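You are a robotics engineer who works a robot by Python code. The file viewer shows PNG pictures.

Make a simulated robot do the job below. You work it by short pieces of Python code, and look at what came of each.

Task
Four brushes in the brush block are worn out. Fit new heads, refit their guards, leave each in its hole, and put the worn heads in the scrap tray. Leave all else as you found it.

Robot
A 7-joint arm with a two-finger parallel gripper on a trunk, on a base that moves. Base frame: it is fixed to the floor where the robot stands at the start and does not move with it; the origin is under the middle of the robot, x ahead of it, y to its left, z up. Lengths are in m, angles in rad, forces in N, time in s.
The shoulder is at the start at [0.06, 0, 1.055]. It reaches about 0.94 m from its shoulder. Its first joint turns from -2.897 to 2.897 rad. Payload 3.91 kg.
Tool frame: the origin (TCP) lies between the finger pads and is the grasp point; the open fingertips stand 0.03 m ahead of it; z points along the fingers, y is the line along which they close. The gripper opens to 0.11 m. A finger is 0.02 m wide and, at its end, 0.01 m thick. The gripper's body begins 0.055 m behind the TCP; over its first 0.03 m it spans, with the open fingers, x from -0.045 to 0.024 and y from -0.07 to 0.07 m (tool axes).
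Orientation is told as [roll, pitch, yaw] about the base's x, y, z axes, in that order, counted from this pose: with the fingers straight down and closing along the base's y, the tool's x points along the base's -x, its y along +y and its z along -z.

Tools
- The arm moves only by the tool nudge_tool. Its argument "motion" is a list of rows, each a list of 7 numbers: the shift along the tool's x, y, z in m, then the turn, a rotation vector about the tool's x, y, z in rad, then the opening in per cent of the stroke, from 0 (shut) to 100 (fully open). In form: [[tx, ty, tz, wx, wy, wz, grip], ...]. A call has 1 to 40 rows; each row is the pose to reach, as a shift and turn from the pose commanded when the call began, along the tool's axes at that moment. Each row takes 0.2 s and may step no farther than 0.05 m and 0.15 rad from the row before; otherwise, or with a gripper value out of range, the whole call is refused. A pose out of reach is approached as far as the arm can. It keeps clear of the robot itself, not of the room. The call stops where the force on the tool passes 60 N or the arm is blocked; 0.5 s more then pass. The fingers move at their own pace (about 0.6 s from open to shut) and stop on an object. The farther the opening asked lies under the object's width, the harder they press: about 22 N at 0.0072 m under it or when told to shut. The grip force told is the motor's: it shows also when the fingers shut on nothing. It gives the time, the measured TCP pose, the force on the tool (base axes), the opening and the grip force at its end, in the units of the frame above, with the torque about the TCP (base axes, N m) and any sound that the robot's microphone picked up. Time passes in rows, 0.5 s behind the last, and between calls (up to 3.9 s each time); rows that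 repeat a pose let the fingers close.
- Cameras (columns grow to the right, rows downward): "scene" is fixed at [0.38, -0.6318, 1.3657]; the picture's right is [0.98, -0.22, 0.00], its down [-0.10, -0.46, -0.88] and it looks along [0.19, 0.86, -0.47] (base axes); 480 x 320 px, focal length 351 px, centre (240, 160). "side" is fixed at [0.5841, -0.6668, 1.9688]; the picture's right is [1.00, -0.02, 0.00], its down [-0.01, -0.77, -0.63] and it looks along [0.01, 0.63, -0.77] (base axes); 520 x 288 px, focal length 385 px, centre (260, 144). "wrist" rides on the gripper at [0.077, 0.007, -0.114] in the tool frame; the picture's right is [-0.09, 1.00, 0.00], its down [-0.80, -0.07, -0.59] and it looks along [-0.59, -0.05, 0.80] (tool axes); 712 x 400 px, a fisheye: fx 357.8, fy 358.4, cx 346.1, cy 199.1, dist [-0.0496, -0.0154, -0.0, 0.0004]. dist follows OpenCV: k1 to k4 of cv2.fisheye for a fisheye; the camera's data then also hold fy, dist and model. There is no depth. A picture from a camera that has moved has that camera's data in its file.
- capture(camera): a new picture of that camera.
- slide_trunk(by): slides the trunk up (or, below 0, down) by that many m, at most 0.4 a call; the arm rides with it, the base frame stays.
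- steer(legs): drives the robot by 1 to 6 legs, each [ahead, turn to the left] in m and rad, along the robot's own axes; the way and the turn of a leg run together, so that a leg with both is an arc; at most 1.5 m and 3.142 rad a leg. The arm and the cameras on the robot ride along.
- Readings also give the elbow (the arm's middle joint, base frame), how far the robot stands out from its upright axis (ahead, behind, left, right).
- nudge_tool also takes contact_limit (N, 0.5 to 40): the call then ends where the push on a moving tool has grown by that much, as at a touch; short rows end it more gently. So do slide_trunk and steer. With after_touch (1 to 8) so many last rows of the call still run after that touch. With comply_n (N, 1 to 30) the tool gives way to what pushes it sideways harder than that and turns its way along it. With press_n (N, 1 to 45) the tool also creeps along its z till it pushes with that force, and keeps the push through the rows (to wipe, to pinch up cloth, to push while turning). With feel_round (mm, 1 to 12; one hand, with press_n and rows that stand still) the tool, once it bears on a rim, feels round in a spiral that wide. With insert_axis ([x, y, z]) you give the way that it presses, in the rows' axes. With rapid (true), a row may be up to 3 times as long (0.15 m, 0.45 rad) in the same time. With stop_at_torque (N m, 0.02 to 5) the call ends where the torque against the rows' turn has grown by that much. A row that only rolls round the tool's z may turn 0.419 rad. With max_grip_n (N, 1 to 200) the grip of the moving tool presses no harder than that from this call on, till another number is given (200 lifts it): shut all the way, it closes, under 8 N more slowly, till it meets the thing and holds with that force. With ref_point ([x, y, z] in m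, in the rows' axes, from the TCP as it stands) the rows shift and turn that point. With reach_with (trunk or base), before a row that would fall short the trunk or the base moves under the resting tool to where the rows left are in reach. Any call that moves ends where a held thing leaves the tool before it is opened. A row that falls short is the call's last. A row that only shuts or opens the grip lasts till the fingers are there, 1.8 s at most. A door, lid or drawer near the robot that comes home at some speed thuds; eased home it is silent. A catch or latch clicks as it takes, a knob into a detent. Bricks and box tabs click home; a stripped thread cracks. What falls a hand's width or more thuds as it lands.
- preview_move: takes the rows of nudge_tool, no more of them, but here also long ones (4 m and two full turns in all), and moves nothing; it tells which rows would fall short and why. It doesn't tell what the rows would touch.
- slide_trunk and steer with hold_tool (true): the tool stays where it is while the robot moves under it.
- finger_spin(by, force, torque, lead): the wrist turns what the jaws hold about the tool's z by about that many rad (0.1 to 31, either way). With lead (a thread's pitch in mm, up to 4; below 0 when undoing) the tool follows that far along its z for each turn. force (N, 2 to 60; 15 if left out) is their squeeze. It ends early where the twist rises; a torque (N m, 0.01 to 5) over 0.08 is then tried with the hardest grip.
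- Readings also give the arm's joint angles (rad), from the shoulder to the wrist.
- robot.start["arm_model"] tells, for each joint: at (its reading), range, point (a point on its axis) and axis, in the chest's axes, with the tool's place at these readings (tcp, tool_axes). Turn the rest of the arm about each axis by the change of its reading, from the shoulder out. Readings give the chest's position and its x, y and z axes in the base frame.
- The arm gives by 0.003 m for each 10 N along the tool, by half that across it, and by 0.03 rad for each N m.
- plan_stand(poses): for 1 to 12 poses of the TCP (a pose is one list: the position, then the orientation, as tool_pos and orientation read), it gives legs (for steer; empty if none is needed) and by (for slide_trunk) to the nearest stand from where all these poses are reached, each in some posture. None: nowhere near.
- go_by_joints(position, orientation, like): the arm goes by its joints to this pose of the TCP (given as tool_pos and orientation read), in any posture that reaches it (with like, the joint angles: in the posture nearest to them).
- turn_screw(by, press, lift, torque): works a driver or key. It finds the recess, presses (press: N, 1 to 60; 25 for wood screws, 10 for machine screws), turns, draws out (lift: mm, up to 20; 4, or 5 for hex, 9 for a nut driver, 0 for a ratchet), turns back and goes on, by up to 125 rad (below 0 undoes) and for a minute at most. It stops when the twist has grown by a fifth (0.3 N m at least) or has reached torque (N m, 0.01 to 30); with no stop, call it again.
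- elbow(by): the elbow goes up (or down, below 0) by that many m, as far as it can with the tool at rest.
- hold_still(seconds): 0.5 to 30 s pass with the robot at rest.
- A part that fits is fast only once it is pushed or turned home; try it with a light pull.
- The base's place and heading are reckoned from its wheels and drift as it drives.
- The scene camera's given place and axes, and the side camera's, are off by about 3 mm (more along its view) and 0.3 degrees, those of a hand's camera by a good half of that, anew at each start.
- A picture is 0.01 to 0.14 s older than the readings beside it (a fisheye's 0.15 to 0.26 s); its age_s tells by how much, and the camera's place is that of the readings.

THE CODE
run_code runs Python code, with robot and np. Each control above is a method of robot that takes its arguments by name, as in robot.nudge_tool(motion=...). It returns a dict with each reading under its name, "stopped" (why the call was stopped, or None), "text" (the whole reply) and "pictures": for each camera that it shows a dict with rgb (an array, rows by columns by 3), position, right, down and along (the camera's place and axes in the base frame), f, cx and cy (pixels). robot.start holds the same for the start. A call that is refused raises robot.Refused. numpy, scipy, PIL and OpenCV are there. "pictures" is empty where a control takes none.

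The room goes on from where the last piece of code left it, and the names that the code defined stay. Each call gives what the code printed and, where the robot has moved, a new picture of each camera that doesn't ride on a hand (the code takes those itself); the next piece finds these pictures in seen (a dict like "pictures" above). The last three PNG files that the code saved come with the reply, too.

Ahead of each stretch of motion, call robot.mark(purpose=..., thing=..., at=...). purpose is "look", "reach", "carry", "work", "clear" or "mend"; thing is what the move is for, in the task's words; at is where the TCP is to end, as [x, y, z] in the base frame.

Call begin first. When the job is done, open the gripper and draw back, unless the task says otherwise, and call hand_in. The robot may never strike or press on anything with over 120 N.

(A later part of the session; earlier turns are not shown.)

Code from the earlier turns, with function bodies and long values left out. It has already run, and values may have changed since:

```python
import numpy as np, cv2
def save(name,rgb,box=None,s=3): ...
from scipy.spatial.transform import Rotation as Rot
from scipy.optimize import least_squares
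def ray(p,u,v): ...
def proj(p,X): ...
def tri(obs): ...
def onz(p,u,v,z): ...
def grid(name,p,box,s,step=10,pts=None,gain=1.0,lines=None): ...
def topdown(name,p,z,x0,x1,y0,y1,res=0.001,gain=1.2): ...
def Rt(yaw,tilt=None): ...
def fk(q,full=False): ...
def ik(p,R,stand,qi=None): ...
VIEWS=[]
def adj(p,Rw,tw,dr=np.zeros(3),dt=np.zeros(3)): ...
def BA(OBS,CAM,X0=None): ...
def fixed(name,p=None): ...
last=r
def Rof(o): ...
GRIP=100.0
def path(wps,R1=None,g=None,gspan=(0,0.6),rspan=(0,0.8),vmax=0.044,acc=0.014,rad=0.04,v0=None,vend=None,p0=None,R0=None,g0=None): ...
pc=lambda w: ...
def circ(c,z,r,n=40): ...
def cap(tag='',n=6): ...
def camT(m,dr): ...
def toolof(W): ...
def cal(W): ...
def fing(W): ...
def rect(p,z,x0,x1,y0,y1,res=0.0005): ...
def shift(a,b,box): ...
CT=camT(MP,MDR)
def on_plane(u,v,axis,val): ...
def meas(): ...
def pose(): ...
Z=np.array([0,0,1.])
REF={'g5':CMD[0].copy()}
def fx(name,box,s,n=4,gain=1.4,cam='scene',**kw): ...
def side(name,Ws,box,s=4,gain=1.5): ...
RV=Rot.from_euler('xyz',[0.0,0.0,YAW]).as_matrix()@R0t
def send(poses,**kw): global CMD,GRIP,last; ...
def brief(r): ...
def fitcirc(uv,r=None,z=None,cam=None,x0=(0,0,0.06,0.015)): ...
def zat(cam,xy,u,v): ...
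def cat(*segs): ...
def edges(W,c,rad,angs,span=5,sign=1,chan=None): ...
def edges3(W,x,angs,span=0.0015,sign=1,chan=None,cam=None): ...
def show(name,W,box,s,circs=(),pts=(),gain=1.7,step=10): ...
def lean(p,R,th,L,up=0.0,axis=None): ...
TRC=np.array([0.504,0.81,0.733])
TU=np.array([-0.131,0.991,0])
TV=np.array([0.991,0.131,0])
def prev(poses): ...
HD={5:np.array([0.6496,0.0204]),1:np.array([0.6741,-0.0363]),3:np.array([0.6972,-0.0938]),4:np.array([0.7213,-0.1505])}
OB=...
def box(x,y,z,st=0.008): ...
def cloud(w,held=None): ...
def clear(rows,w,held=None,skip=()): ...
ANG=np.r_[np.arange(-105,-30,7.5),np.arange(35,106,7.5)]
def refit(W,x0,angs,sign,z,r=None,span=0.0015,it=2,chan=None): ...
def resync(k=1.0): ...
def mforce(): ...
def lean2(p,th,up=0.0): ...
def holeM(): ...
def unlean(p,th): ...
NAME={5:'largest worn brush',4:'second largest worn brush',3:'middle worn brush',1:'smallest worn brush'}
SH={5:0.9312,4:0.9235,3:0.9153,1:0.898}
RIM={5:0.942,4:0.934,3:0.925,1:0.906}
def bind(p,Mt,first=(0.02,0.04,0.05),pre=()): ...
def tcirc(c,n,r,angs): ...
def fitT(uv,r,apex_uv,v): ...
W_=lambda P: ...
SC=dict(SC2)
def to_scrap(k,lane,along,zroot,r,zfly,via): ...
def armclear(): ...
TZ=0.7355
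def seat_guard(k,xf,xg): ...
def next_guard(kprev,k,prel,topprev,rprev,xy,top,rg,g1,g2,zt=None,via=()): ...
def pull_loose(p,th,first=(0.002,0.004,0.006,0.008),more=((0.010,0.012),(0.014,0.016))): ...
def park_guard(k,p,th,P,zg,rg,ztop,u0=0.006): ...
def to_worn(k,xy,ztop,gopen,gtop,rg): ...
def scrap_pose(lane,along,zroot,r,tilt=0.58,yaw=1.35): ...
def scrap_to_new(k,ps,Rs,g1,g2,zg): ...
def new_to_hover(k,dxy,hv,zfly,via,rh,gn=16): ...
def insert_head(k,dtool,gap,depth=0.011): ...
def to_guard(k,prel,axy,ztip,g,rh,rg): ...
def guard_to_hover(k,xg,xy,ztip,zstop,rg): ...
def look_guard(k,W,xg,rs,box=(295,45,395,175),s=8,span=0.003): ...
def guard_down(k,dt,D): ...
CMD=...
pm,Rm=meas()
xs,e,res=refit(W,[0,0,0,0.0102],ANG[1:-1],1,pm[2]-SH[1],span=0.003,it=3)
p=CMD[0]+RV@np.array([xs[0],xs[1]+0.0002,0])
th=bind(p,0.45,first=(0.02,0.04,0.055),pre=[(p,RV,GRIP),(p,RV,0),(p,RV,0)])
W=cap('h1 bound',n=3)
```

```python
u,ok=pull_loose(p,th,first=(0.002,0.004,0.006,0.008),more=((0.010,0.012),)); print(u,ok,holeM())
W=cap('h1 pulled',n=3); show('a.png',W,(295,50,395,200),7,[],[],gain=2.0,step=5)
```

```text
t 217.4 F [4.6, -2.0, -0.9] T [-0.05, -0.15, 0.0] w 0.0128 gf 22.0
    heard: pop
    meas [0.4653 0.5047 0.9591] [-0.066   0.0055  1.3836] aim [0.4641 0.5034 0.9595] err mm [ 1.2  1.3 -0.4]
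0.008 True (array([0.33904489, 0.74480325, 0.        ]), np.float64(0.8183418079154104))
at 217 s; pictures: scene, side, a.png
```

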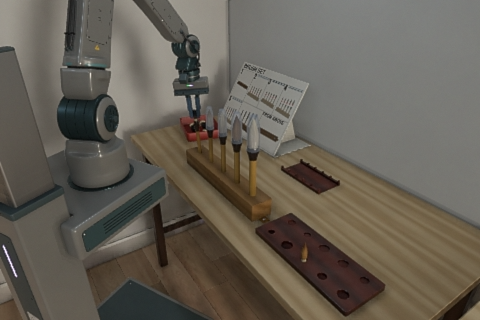

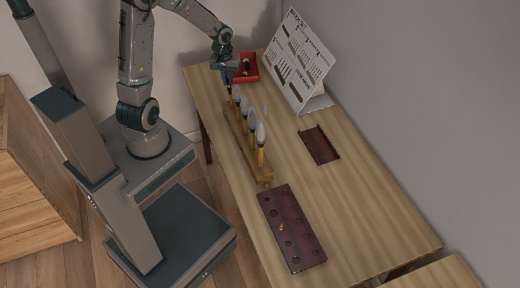

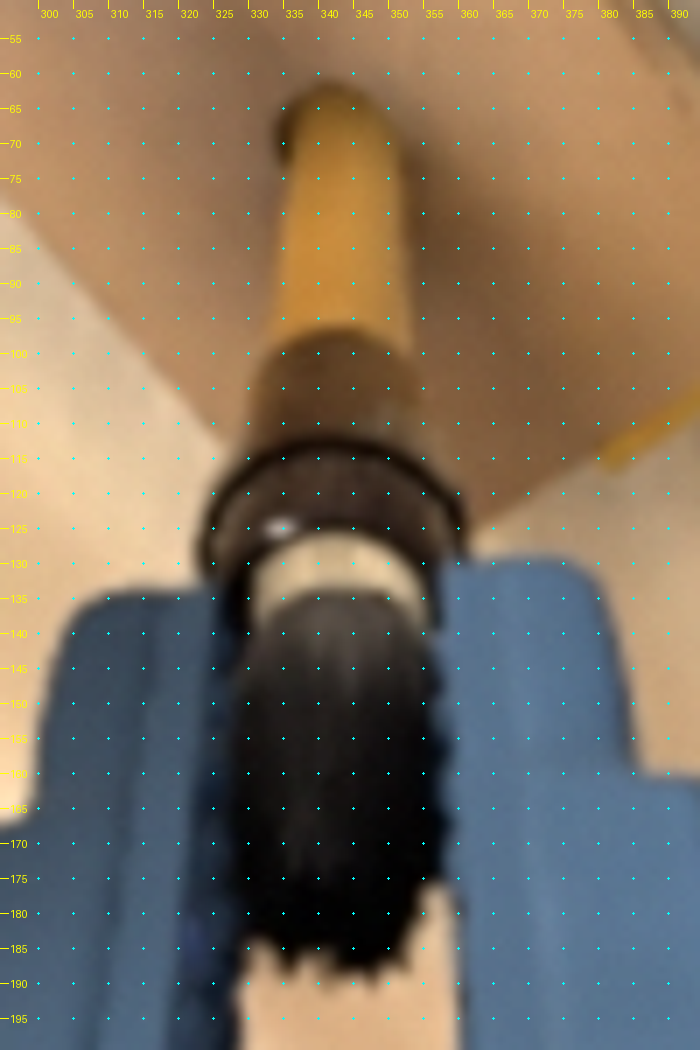

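```python
send([(*lean2(p,t,uu),0) for t,uu in((0.045,0.0085),(0.02,0.0095),(0.0,0.012),(0,0.018),(0,0.026))])
W=cap('h1 out',n=3); show('a.png',W,(295,40,395,200),7,[],[],gain=2.0,step=5)
side_=fx('b.png',(214,40,270,92),14,n=6,gain=1.8,cam='side',step=5)
```

```text
t 218.9 F [0.3, 0.1, -0.1] T [-0.03, -0.01, 0.01] w 0.0128 gf 22.1
    meas [0.4767 0.5    0.9781] [-0.0062 -0.0022  1.3895] aim [0.4776 0.5009 0.978 ] err mm [-0.8 -0.9  0.1]
at 219 s; pictures: scene, side, a.png, b.png
```

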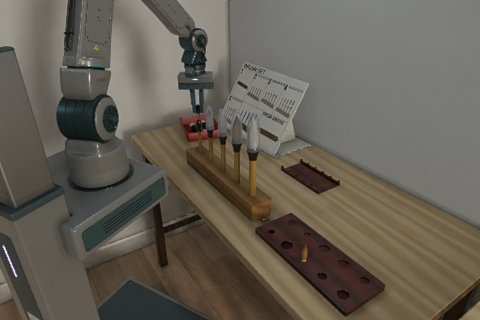

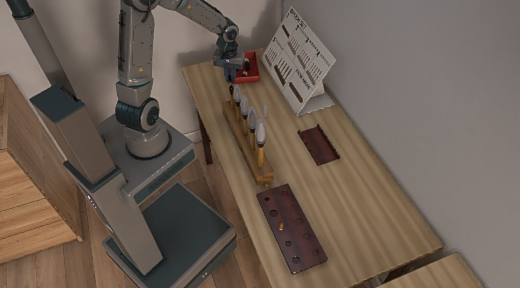

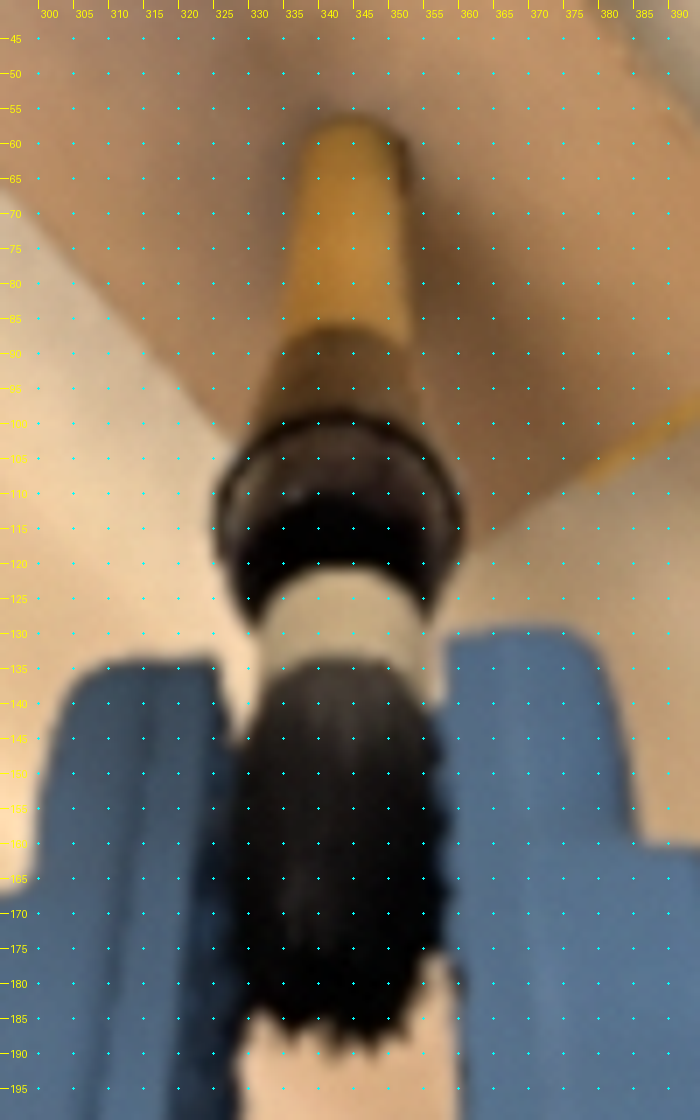

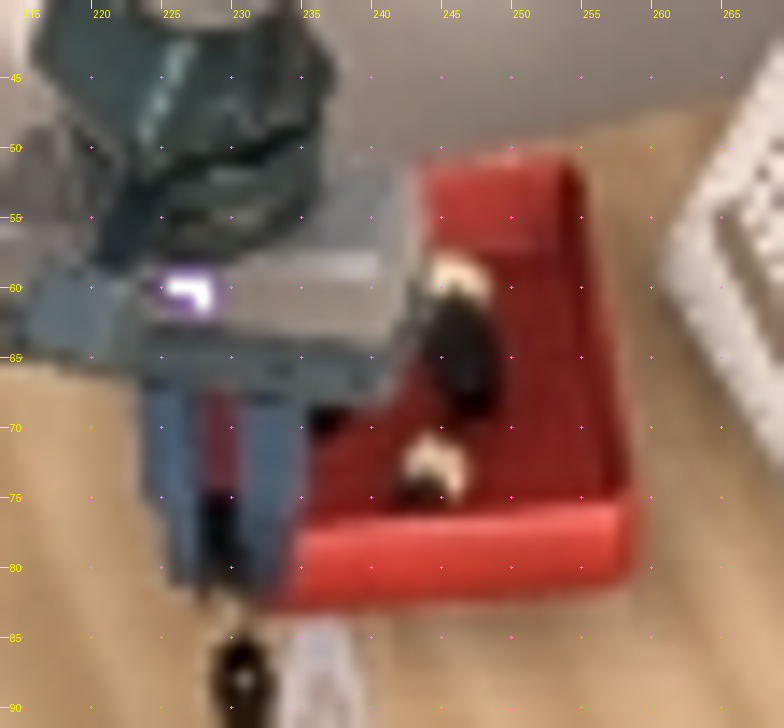

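```python
print([v['tag'] for v in VIEWS[-32:]])
print(TRC,TU,TV)
xr,res=fitcirc([(331.5,128),(334,123.5),(338,121),(343,120),(348,121),(352,124),(354.5,129)],z=0.049); print('root',xr.round(4),res)
ps,Rs=scrap_pose(-0.018,-0.03,0.049,0.006); print(ps,Rs[:,2])
root=ps+Rs[:,2]*0.049; tip=ps+Rs[:,2]*0.003
print(root,tip)
def pj(cam,P):
    d=np.array(P)-cam['position']; z=d@cam['along']; return (cam['cx']+cam['f']*(d@cam['right'])/z, cam['cy']+cam['f']*(d@cam['down'])/z)
S=seen['side']; S={k:(np.array(v) if k in('position','right','down','along') else v) for k,v in S.items()}
lie=root-TU*0.046
print('side px root',pj(S,root),'lying tip',pj(S,[*lie[:2],0.748]))
Wt=[v for v in VIEWS if v['tag']=='worn3 released'][-1]
from PIL import Image
Image.fromarray(np.clip(Wt['rgb']*1.4,0,255).astype(np.uint8)).resize((1424,800),Image.LANCZOS).save('a.png')
```

```text
['g4 regripped', 'g4 near', 'g4 on', 'g4 on rim', 'g4 on', 'at g3', 'g3 bound', 'g3 pulled', 'g3 parked', 'at worn3', 'h3 bound', 'h3 pulled', 'worn3 out', 'worn3 in tray', 'worn3 released', 'at new3', 'new3 gripped', 'new3 hover', 'new3 in', 'at parked g3', 'g3 regripped', 'g3 near', 'g3 over rim', 'g3 on', 'at g1', 'g1 bound', 'g1 pulled', 'g1 parked', 'at worn1', 'h1 bound', 'h1 pulled', 'h1 out']
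[0.504 0.81  0.742] [-0.131  0.991  0.   ] [0.991 0.131 0.   ]
root [ 0.0011 -0.0004  0.049   0.0059] [-0.02  0.04 -0.03 -0.    0.03 -0.03  0.01]
[0.48421098 0.75171073 0.79027481] [ 0.12002091  0.53471976 -0.83646265]
[0.490092   0.777912   0.74928814] [0.48457104 0.75331489 0.78776543]
side px root (np.float64(235.89204802527547), np.float64(72.75042447832774)) lying tip (np.float64(236.94178245373226), np.float64(79.24735026134108))
at 219 s; pictures: a.png
```

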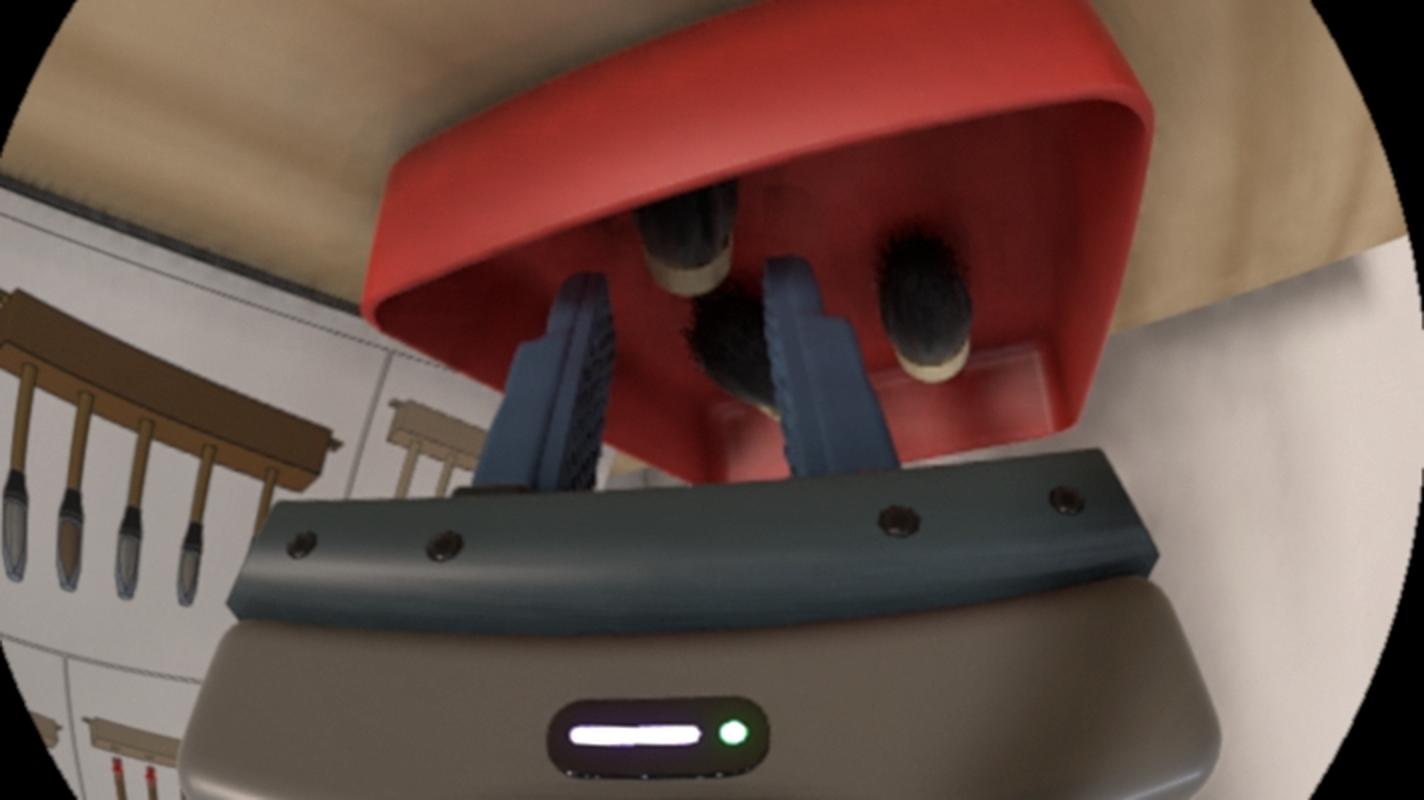

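```python
p3=np.array(Wt['rd']['tool_pos']); print(p3,Wt['rd']['orientation'],(p3-TRC)@TU,(p3-TRC)@TV,'| now',ps.round(4),(ps-TRC)@TU,(ps-TRC)@TV)
def onz(cam,u,v,z):
    o,d=ray(cam,u,v); return o+d*(z-o[2])/d[2]
Wt2=dict(Wt)
for name,(u,v) in {'near left top':(1140/2,98/2),'near right top':(372/2,310/2),'far left top':(1078/2,425/2)}.items():
    for z in (0.772,0.778):
        P=onz(Wt,u,v,z); print(name,z,((P-TRC)@TU).round(4),((P-TRC)@TV).round(4))
for name,(u,v) in {'h3 root':(690/2,275/2),'h4 tip':(918/2,235/2),'h4 root':(932/2,365/2)}.items():
    P=onz(Wt,u,v,0.752); print(name,((P-TRC)@TU).round(4),((P-TRC)@TV).round(4))
print('side near edge bottom',((onz(S,243,83,TZ)-TRC)@TU).round(4),[((onz(S,243,76.3,z)-TRC)@TU).round(4) for z in(0.766,0.772,0.778)])
```

```text
[0.5269 0.7595 0.7907] [-0.004, -0.581, 1.35] -0.053045400000000104 0.016078400000000017 | now [0.4842 0.7517 0.7903] -0.05517230241968971 -0.027246817327786693
near left top 0.772 -0.0793 -0.0752
near left top 0.778 -0.0868 -0.0718
near right top 0.772 -0.08 0.0814
near right top 0.778 -0.0875 0.0718
far left top 0.772 0.1192 -0.0781
far left top 0.778 0.0951 -0.0744
h3 root -0.0243 0.0284
h4 tip -0.0172 -0.0297
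h4 root 0.0719 -0.0223
side near edge bottom -0.0921 [np.float64(-0.0797), np.float64(-0.0866), np.float64(-0.0936)]
at 219 s; pictures: none, as the robot has not moved
```

```python
OB['b1']=[p[:2].copy(),0.915,0.0102]
ps,Rs=to_scrap(1,-0.012,-0.031,0.049,0.006,1.005,[0.482,0.71,0.97])
print(armclear())
W=cap('worn1 in tray',n=3)
Image.fromarray(np.clip(W['rgb']*1.5,0,255).astype(np.uint8)).resize((1424,800),Image.LANCZOS).save('a.png')
```

```text
12 {}
t 221.6 F [-0.6, -0.2, 2.6] T [0.02, -0.04, 0.02] w 0.0128 gf 21.9
    meas [0.4903 0.7537 0.7927] [-0.0083 -0.5794  1.3546] aim [0.4903 0.7515 0.7908] err mm [0.  2.2 1.9]
{'b1': 0.137, 'b2': 0.158, 'b3': 0.218, 'b4': 0.265, 'b5': 0.307, 'n1': 0.591, 'park': 0.243}
at 222 s; pictures: scene, side, a.png
```

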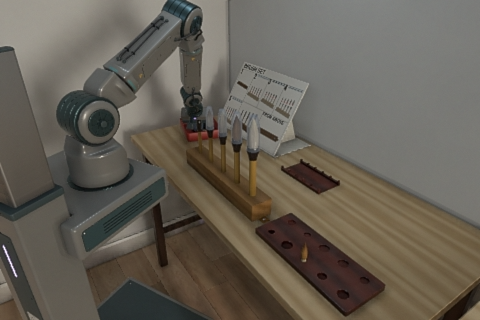

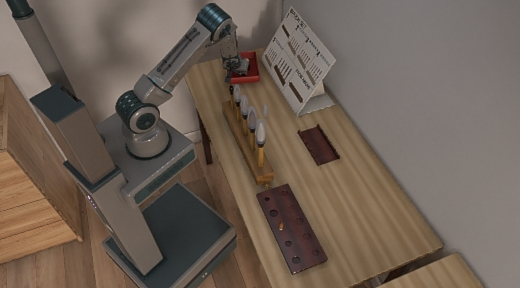

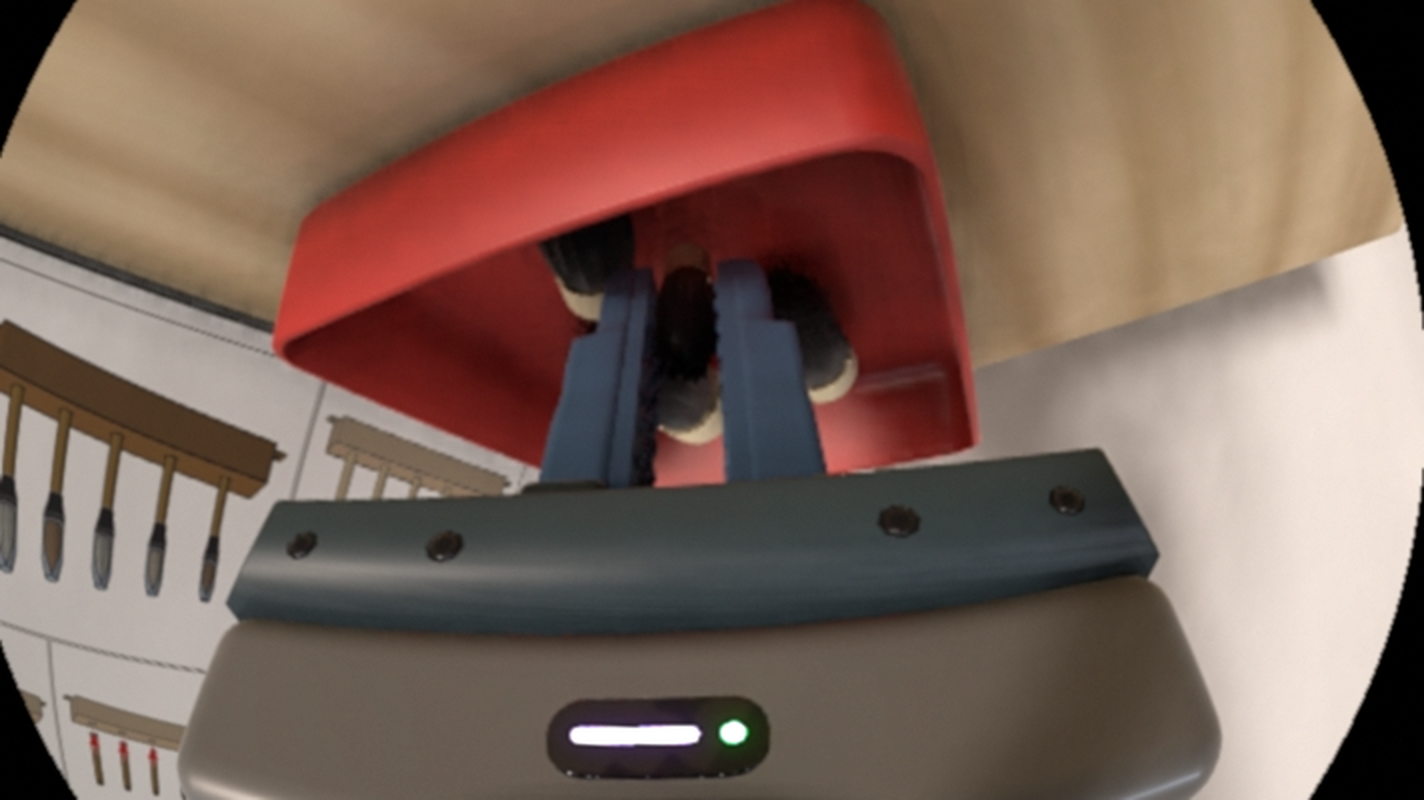

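```python
OB['n1'][0]=HD[1].copy()
Wt,W=scrap_to_new(1,ps,Rs,25,30,0.793); pm,Rm=meas()
Image.fromarray(np.clip(Wt['rgb']*1.5,0,255).astype(np.uint8)).resize((1068,600),Image.LANCZOS).save('b.png')
show('a.png',W,(295,90,395,230),8,[],[],gain=1.8,step=5)
fx('c.png',(214,40,270,92),12,n=6,gain=1.8,cam='side',step=5)
```

```text
29 {'b5': (0.023, 18), 'n1': (0.009, 28)}
t 222.3 F [-0.1, -0.7, 0.5] T [0.01, 0.0, 0.05] w 0.0279 gf 0.1
    mean force: [-0.54, 0.1, 0.67]
    meas [0.4899 0.7531 0.7914] [-0.0079 -0.578   1.3551] aim [0.4903 0.7515 0.7908] err mm [-0.4  1.6  0.6]
t 228.4 F [0.1, -0.2, -0.1] T [-0.01, -0.01, -0.01] w 0.0327 gf 0.1
    meas [ 0.6708 -0.0373  0.7961] [-0.0043  0.0015  1.3861] aim [ 0.6713 -0.0374  0.793 ] err mm [-0.5  0.1  3.1]
{'b1': 0.398, 'b2': 0.321, 'b3': 0.275, 'b4': 0.229, 'b5': 0.161, 'n1': 0.192, 'park': 0.536}
at 228 s; pictures: scene, side, b.png, a.png, c.png
```

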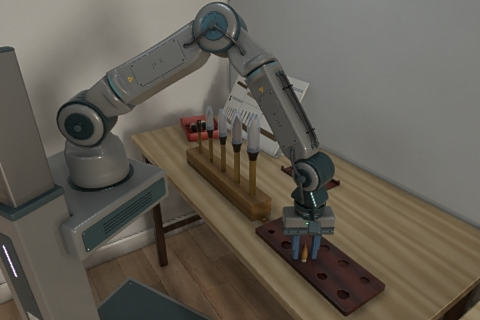

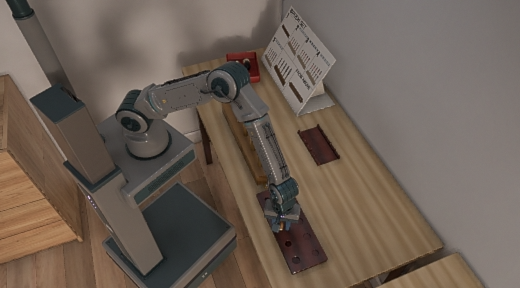

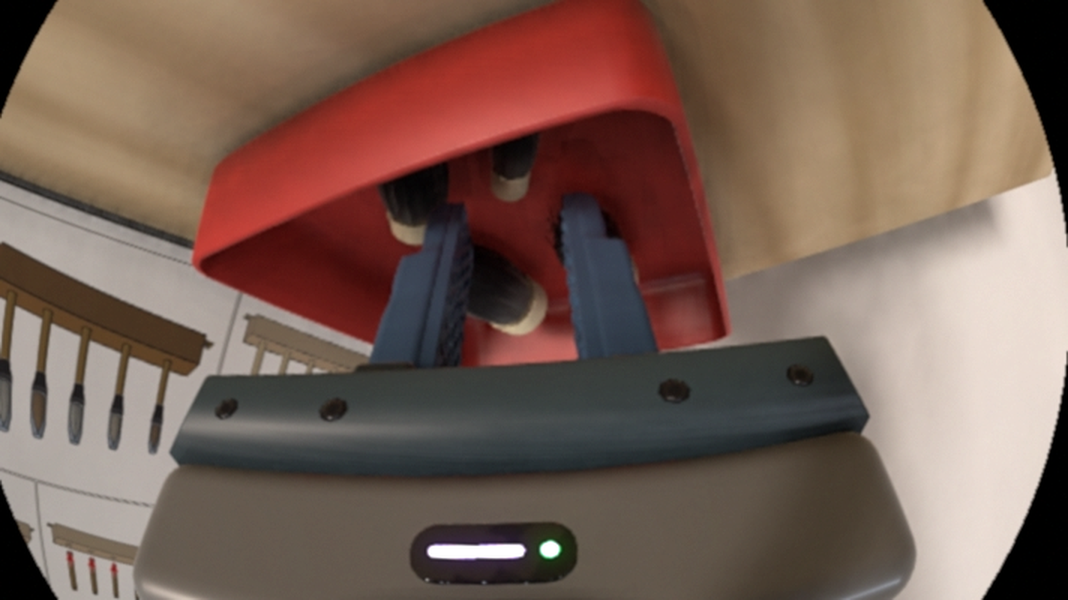

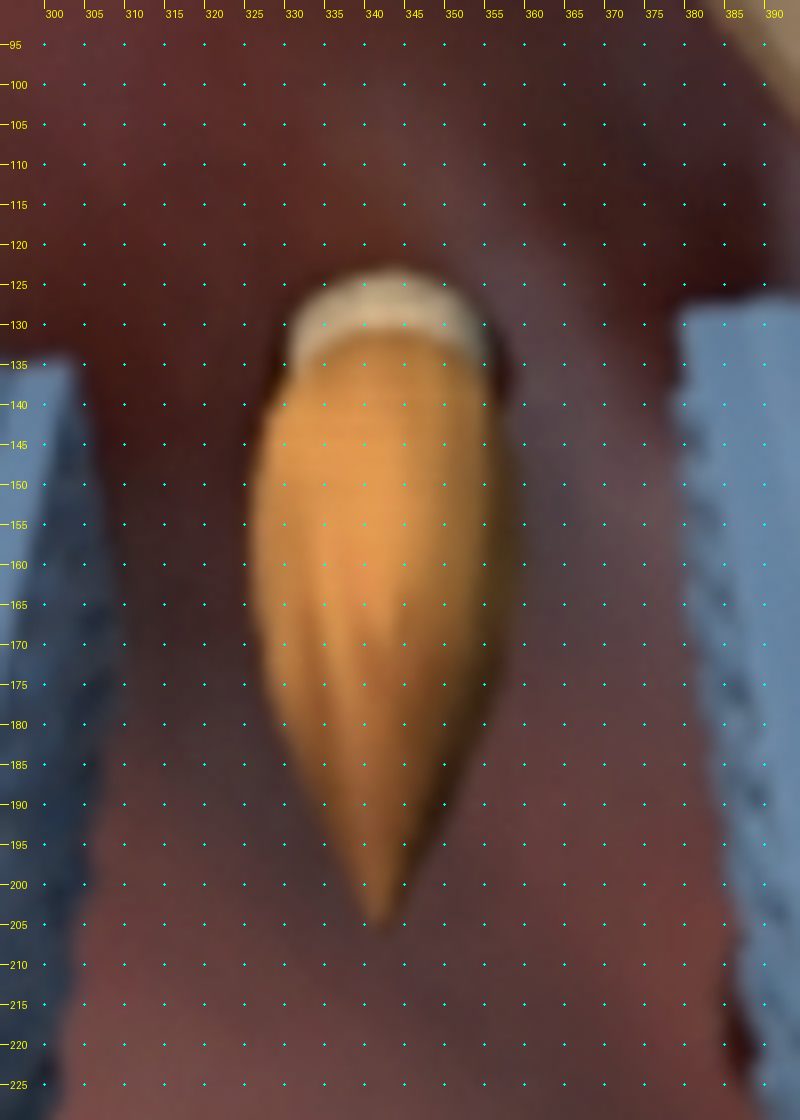

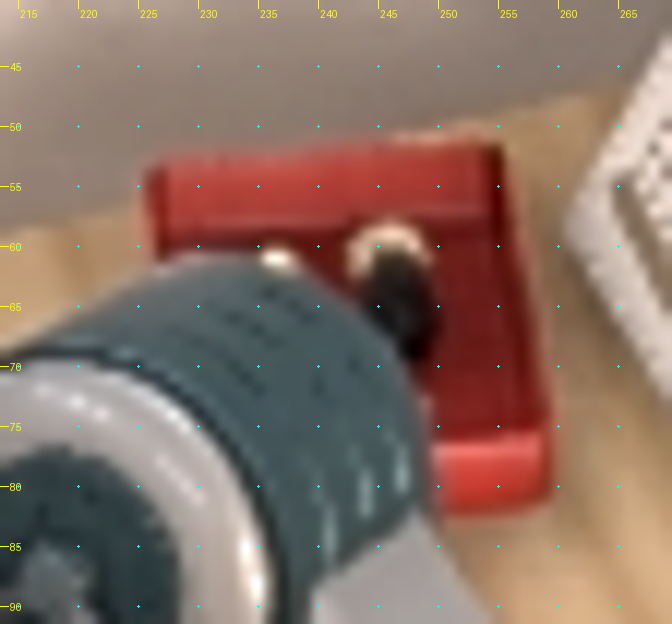

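```python
W=cap('at new1'); pm,Rm=meas(); print(pm)
x0,res=fitcirc([(330.8,133),(332,129),(335.5,125.3),(340,123.2),(344,123),(349,124.6),(353,128.3),(355.3,133)],z=pm[2]-0.7545); print(x0.round(5),res)
xc,e,res=refit(W,x0,np.arange(-70,71,10),-1,pm[2]-0.7545,span=0.001,it=2); print(xc.round(5),res)
print('tip',on_plane(342,205.5,2,pm[2]-0.809).round(4), on_plane(342,205.5,0,xc[0]).round(4))
show('a.png',W,(315,105,375,215),9,[xc],e,gain=1.8,step=5)
```

```text
[ 0.67086504 -0.03714725  0.79601835]
[ 0.00277 -0.00016  0.04152  0.0059 ] [-0.03  0.   -0.02  0.08  0.04 -0.04 -0.14  0.11]
[ 0.00223 -0.0002   0.04152  0.00607] 0.07400000000000001
tip [ 0.0012 -0.0003 -0.013 ] [ 0.0022 -0.0002 -0.0143]
at 228 s; pictures: a.png
```

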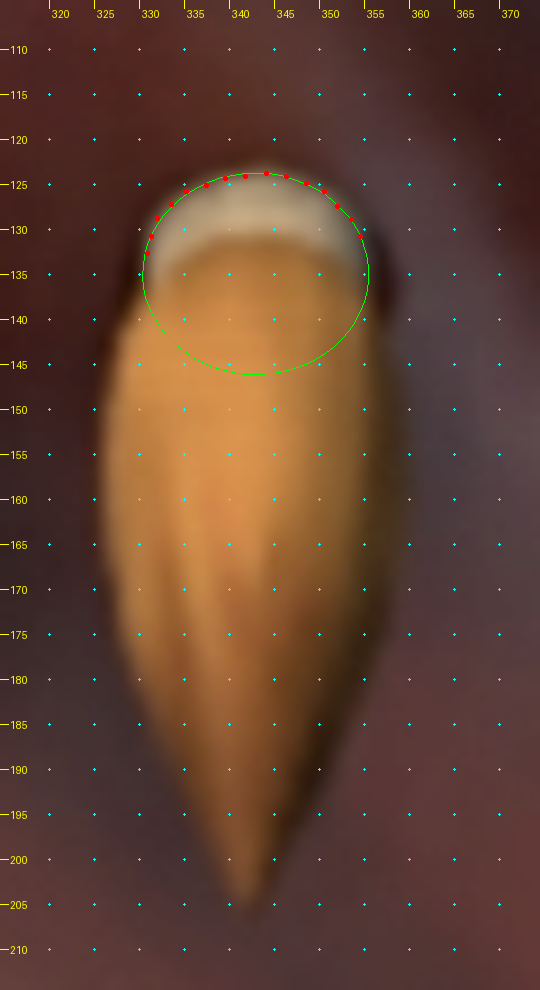

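```python
print('collar top z',(pm[2]-on_plane(343,131,0,xc[0]+0.0058)[2]).round(4))
Wo=[v for v in VIEWS if v['tag']=='h1 out'][-1]
xs,e,res=refit(Wo,[0,0,0,0.01003],np.r_[np.arange(-90,-25,5),np.arange(30,91,5)],1,0.978-SH[1],r=0.01003,span=0.003,it=3); print(xs.round(5),res)
show('a.png',Wo,(315,85,375,150),10,[xs],e,gain=2,step=5)
fxy=(np.array([0.4776,0.5009,0.978])+RV@np.array([xs[0],xs[1],0]))[:2]; print(fxy)
RIM[1]=0.9147
hv=np.array([*fxy,RIM[1]+0.056])
p0=CMD[0]+RV@np.array([0.002,0.0,0])+Z*0.005
rows=path([[*p0[:2],0.93],[0.655,0.10,1.11],[0.56,0.40,1.11],[*hv[:2],1.05],hv],RV,g=0,g0=0,rad=[0.07,0.09,0.09,0.035],v0=0.006,vend=0.003,acc=0.011,vmax=0.048,p0=p0)
sv=CMD; CMD=[p0,RV]; c=clear(rows,0.014,(0.007,0.052),skip=('b1','n1')); CMD=sv; print(len(rows),c)
```

```text
collar top z 0.7621
[-0.00048 -0.00078  0.074    0.01003] 0.0548
[0.4784528  0.50122927]
23 {'b2': (0.033, 17), 'b4': (0.034, 13), 'b5': (0.018, 11)}
at 228 s; pictures: a.png
```

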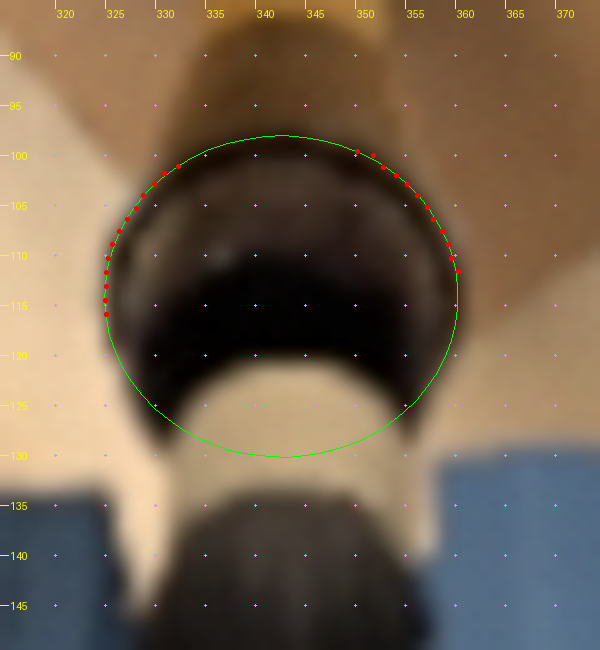

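```python
rows=path([[*p0[:2],0.93],[0.658,0.10,1.12],[0.56,0.40,1.118],[*hv[:2],1.05],hv],RV,g=0,g0=0,rad=[0.07,0.09,0.09,0.035],v0=0.006,vend=0.003,acc=0.011,vmax=0.048,p0=p0)
sv=CMD; CMD=[p0,RV]; c=clear(rows,0.014,(0.007,0.052),skip=('b1','n1')); CMD=sv; print(len(rows),c); assert all(v[0]>=0.015 for v in c.values())
send([(p0,RV,GRIP),(p0,RV,0),(p0,RV,0)],max_grip_n=16)
Wg=cap('new1 gripped',n=2)
assert 0.011<last['gripper_width']<0.016
del OB['n1']
robot.mark(purpose='carry',thing=NAME[1]+': new head',at=list(hv))
send(rows); print(armclear())
W=cap('new1 hover'); pm,Rm=meas()
show('b.png',Wg,(295,90,395,230),5,[],[],gain=1.8,step=5)
xs,e,res=refit(W,[0,0,0,0.01003],np.r_[np.arange(-90,-25,5),np.arange(30,91,5)],1,pm[2]-SH[1],r=0.01003,span=0.003,it=3); print(xs.round(5),res)
show('a.png',W,(305,85,385,165),11,[xs],e,gain=2,step=5)
```

```text
23 {'b2': (0.035, 17), 'b5': (0.027, 11)}
t 230.0 F [0.1, -0.1, -0.1] T [0.05, 0.02, 0.0] w 0.0136 gf 13.2
    mean force: [-0.26, -0.18, 0.08]
    meas [ 0.6701 -0.0398  0.8019] [-3.9000e-03 -4.0000e-04  1.3859e+00] aim [ 0.6709 -0.0394  0.798 ] err mm [-0.8 -0.4  3.9]
t 234.9 F [-0.8, -0.2, 4.7] T [0.05, 0.02, 0.0] w 0.0136 gf 13.3
    meas [0.4777 0.5015 0.9732] [-0.0065 -0.0022  1.3852] aim [0.4785 0.5012 0.9707] err mm [-0.8  0.3  2.5]
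{'b1': 0.263, 'b2': 0.199, 'b3': 0.226, 'b4': 0.272, 'b5': 0.33, 'park': 0.39}
[0.00018 0.00051 0.06912 0.01003] 0.06720000000000001
at 235 s; pictures: scene, side, b.png, a.png
```

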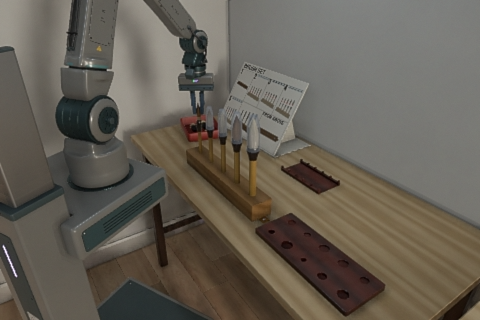

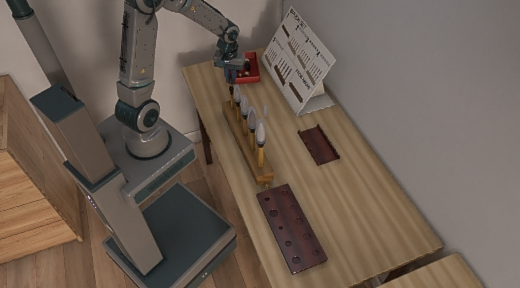

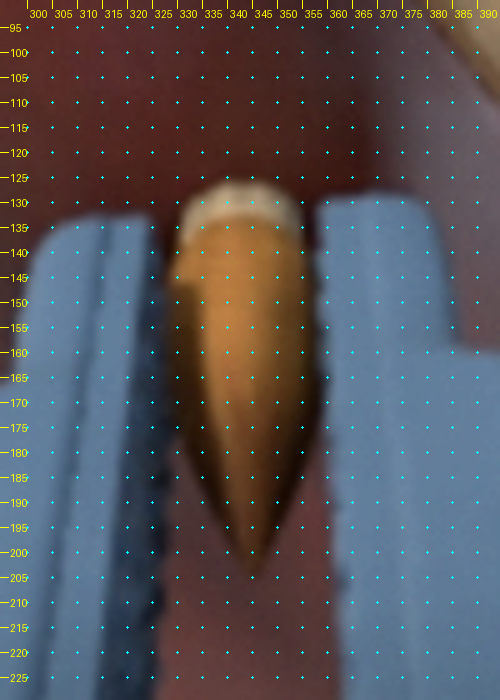

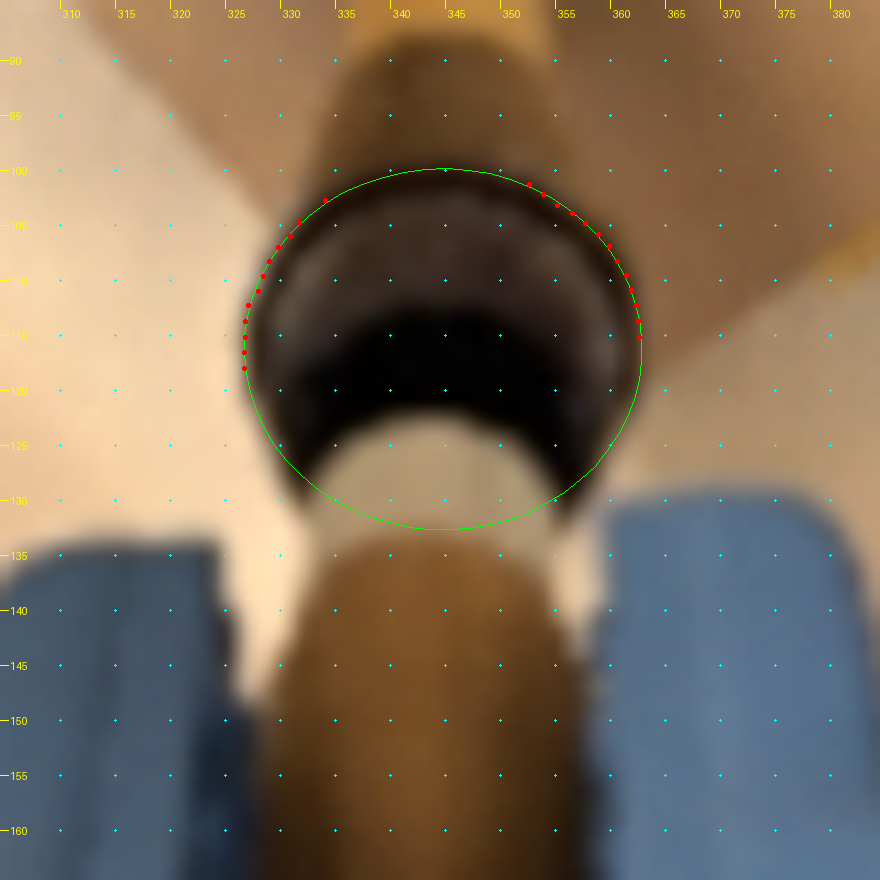

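```python
print('collar top near',on_plane(343.3,133.5,2,0.0398).round(5),' (gripped pic)',on_plane(343,132.5,2,0.0398).round(5),'tip',on_plane(344.5,204.5,2,0.8019-0.8103).round(5))
for z in (0.050,0.052,0.054):
    x0,res=fitcirc([(332.3,130),(335,125.5),(339,122.7),(343.5,122),(348,123),(352,125.7),(354.6,130)],z=z,r=0.006)
    xr,e2,res=refit(W,x0,np.arange(-60,61,10),-1,z,r=0.006,span=0.0008); print(z,x0.round(5),xr.round(5),res)
xr,e2,res=refit(W,x0,np.arange(-60,61,10),-1,0.052,r=0.006,span=0.0008)
# the worn head, for comparison
print('worn collar',on_plane(343,133.5,2,0.036).round(5),'root',on_plane(343,120.2,2,0.049).round(5))
show('a.png',W,(305,85,385,220),7,[xs,xr,[xs[0],xs[1],pm[2]-RIM[1],0.008],[xs[0],xs[1],pm[2]-RIM[1],0.0063]],np.r_[e,e2],gain=2,step=5)
print(hold if 'hold' in globals() else '', last['text'][:300])
```

```text
collar top near [0.0039  0.00015 0.0398 ]  (gripped pic) [4.45e-03 5.00e-05 3.98e-02] tip [-0.00189  0.00028 -0.0084 ]
0.05 [-0.00066 -0.00025  0.05     0.006  ] [-0.00079 -0.00019  0.05     0.006  ] 0.05000000000000001
0.052 [-0.00153 -0.00034  0.052    0.006  ] [-0.00167 -0.00029  0.052    0.006  ] 0.05000000000000001
0.054 [-0.0024  -0.00042  0.054    0.006  ] [-0.00254 -0.00039  0.054    0.006  ] 0.05384615384615384
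worn collar [0.00575 0.00019 0.036  ] root [0.00685 0.00022 0.049  ]
 clock: 234.9
tool_pos: [0.477, 0.5016, 0.9726]
orientation: [-0.005, -0.001, 1.388]
wrist_force: [-0.8, -0.2, 4.7]
ft_torque: [0.05, 0.02, 0.0]
gripper_width: 0.0136
grasp_force: 13.3
joint angles: [-0.15, 0.269, -0.271, 2.155, 0.101, 0.724, -0.71]
elbow: [0.2743, 0.3369, 1.4147]
joints allow a turn
at 235 s; pictures: a.png
```

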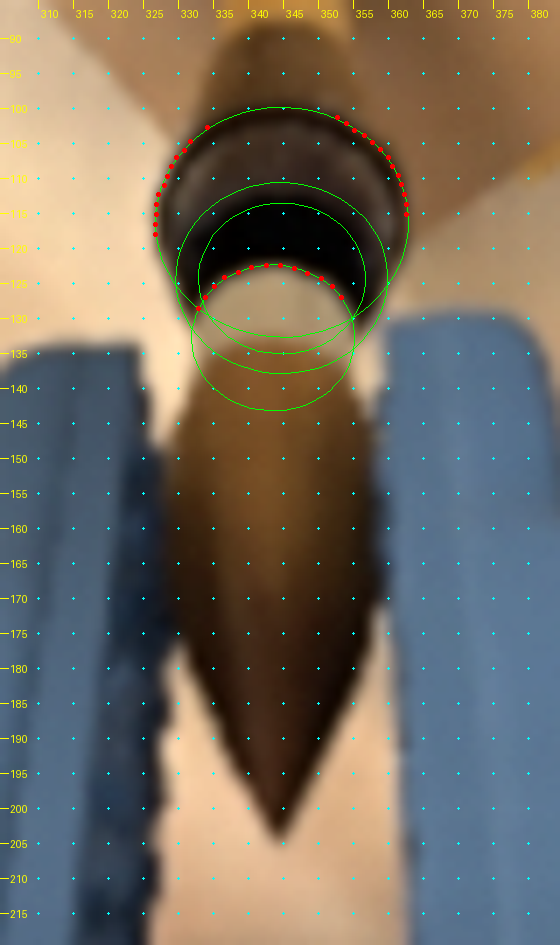

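```python
Wa=[v for v in VIEWS if v['tag']=='at new1'][-1]
for w in (Wa,Wg,W): print(w['tag'],w['rd']['tool_pos'],w['rd']['orientation'],np.round(w['position'],4))
import cv2
ga=cv2.cvtColor(Wa['rgb'],cv2.COLOR_RGB2GRAY); gb=cv2.cvtColor(Wg['rgb'],cv2.COLOR_RGB2GRAY)
m=np.zeros_like(ga); m[5:230,90:620]=255; m[110:,255:440]=0
f0=cv2.goodFeaturesToTrack(cv2.GaussianBlur(ga,(0,0),1),150,0.01,8,mask=m)
f1,st,er=cv2.calcOpticalFlowPyrLK(ga,gb,f0,None,winSize=(21,21),maxLevel=2)
ok=st[:,0]==1; f0=f0[ok,0]; f1=f1[ok,0]
za=0.7960-0.7545
def onpl(u,v,z):
    o,d=ray(CT,u,v); return o+d*(z-o[2])/d[2]
dark=np.array([Wa['rgb'][int(v),int(u),1]<70 for u,v in f0])
def rs(x):
    out=[]
    Rr=Rot.from_rotvec(x[3:]).as_matrix()
    for (a,b),dk in zip(zip(f0,f1),dark):
        P=onpl(*a,za if dk else za+0.019); Q=Rr@P+x[:3]; o,d=ray(CT,*b); q=Q-o; q/=np.linalg.norm(q); out+=list((q-d/np.linalg.norm(d))*358)
    return np.array(out)
s=least_squares(rs,np.zeros(6),loss='soft_l1',f_scale=0.3,x_scale=0.001); print(len(f0),dark.sum(),s.x.round(4),np.median(np.abs(s.fun)))
for P in ([xc[0],xc[1],za],[xc[0],xc[1],0.7960-0.7621]): print((Rot.from_rotvec(s.x[3:]).as_matrix()@np.array(P)+s.x[:3]).round(4))
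xh,e3,res=refit(Wg,[-0.0005,0,0,0.00607],np.arange(-60,61,10),-1,0.0474,r=0.00607,span=0.0015); print(xh.round(5),res)
```

```text
at new1 [0.6708, -0.0374, 0.7954] [-0.004, 0.002, 1.388] [ 0.6494 -0.1113  0.9101]
new1 gripped [0.6703, -0.0406, 0.8017] [-0.005, 0.002, 1.388] [ 0.6485 -0.1133  0.9154]
new1 hover [0.477, 0.5016, 0.9726] [-0.005, -0.001, 1.388] [0.4565 0.427  1.0869]
24 17 [-0.0033 -0.0007  0.0031 -0.0111  0.0045 -0.0025] 0.40396921116295204
[-0.0009 -0.0005  0.0446]
[-0.0009 -0.0006  0.037 ]
[-0.00156 -0.00055  0.0474   0.00607] 0.1776923076923077
at 235 s; pictures: none, as the robot has not moved
```

```python
W=insert_head(1,(0.0014,0.0008),0.007)
pm,Rm=meas(); print(pm)
show('a.png',W,(305,85,385,220),7,[],[],gain=2,step=5)
```

```text
t 236.2 F [0.2, -0.5, 1.5] T [0.01, 0.01, 0.02] w 0.0142 gf 13.5
    stopped in row 4: the force on the tool changed by as much as was asked; the commanded pose now lies on the row's line, as far along as the tool got
    meas [0.4772 0.5014 0.973 ] [-5.7000e-03 -2.0000e-04  1.3863e+00] aim [0.4774 0.5    0.9437] err mm [-0.2  1.4 29.3]
travel -0.0023
[0.47755141 0.50161078 0.97305649]
at 236 s; pictures: scene, side, a.png
```

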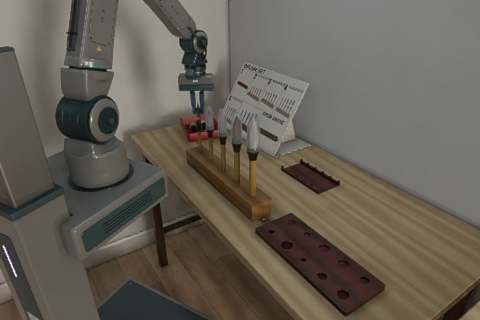

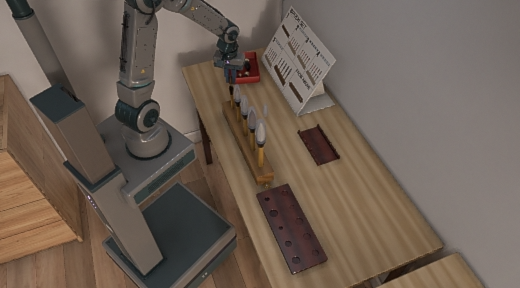

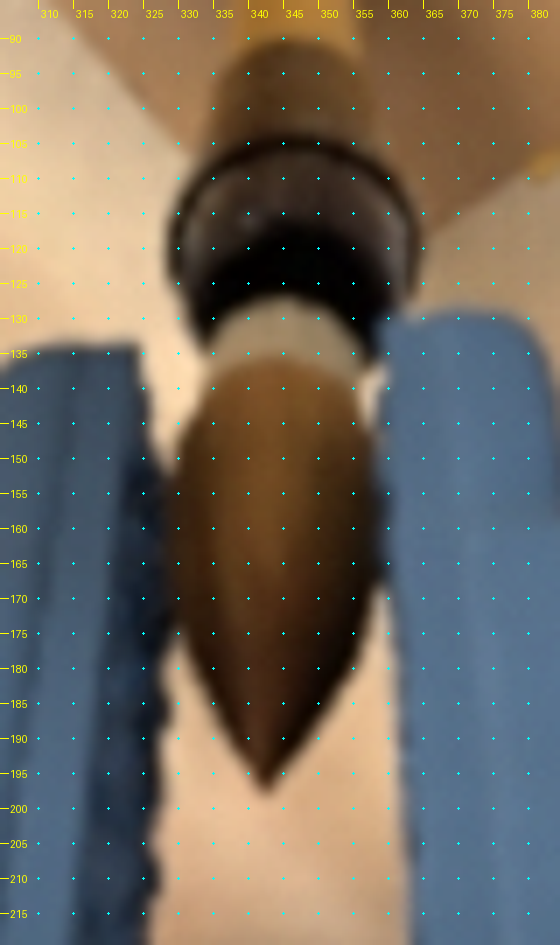

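```python
print(last['text'][:1200])
fx('b.png',(186,95,216,160),14,n=16,gain=2.0,step=5)
fx('c.png',(218,62,244,112),16,n=16,gain=2.0,cam='side',step=5)
W=cap('new1 on rim',n=10); pm,Rm=meas()
for w,zt in ((Wo,0.978),([v for v in VIEWS if v['tag']=='new1 hover'][-1],0.9732),(W,0.973)):
    x0=[0,0,0,0.01003] if w is not W else [-0.0015,0.001,0,0.01003]
    x,e,res=refit(w,x0,np.r_[np.arange(-100,-25,5),np.arange(30,101,5)],1,zt-SH[1],span=0.003,it=3); print(w['tag'],x.round(5),res)
show('a.png',W,(315,85,375,150),14,[x],e,gain=2.6,step=5)
```

```text
clock: 236.2
tool_pos: [0.4768, 0.5011, 0.9722]
orientation: [-0.005, 0.001, 1.388]
wrist_force: [0.2, -0.5, 1.5]
ft_torque: [0.01, 0.01, 0.02]
gripper_width: 0.0142
grasp_force: 13.5
joint angles: [-0.15, 0.269, -0.269, 2.157, 0.099, 0.726, -0.709]
elbow: [0.2755, 0.3344, 1.4106]
joints allow a turn about the tool's z of: [4.712, -3.491]
trunk travel left (down, up): [-0.502, 0.108]
robot x, y, heading: [0.1552, 0.1813, 0.869]
stands out: [0.506, 0.258, 0.267, 0.258]
chest position: [0.1557, 0.1788, 1.0556]
chest axes: [[0.6497, 0.7602, 0.0002], [-0.7602, 0.6497, -0.0001], [-0.0001, -0.0001, 1.0]]
stopped in row 4: the force on the tool changed by as much as was asked; the commanded pose now lies on the row's line, as far along as the tool got
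h1 out [-0.0007  -0.00076  0.074    0.01015] 0.08700000000000001
new1 hover [0.00014 0.00049 0.0692  0.01004] 0.07413793103448275
new1 on rim [-0.0024   0.00121  0.069    0.01019] 0.056333333333333346
at 236 s; pictures: b.png, c.png, a.png
```

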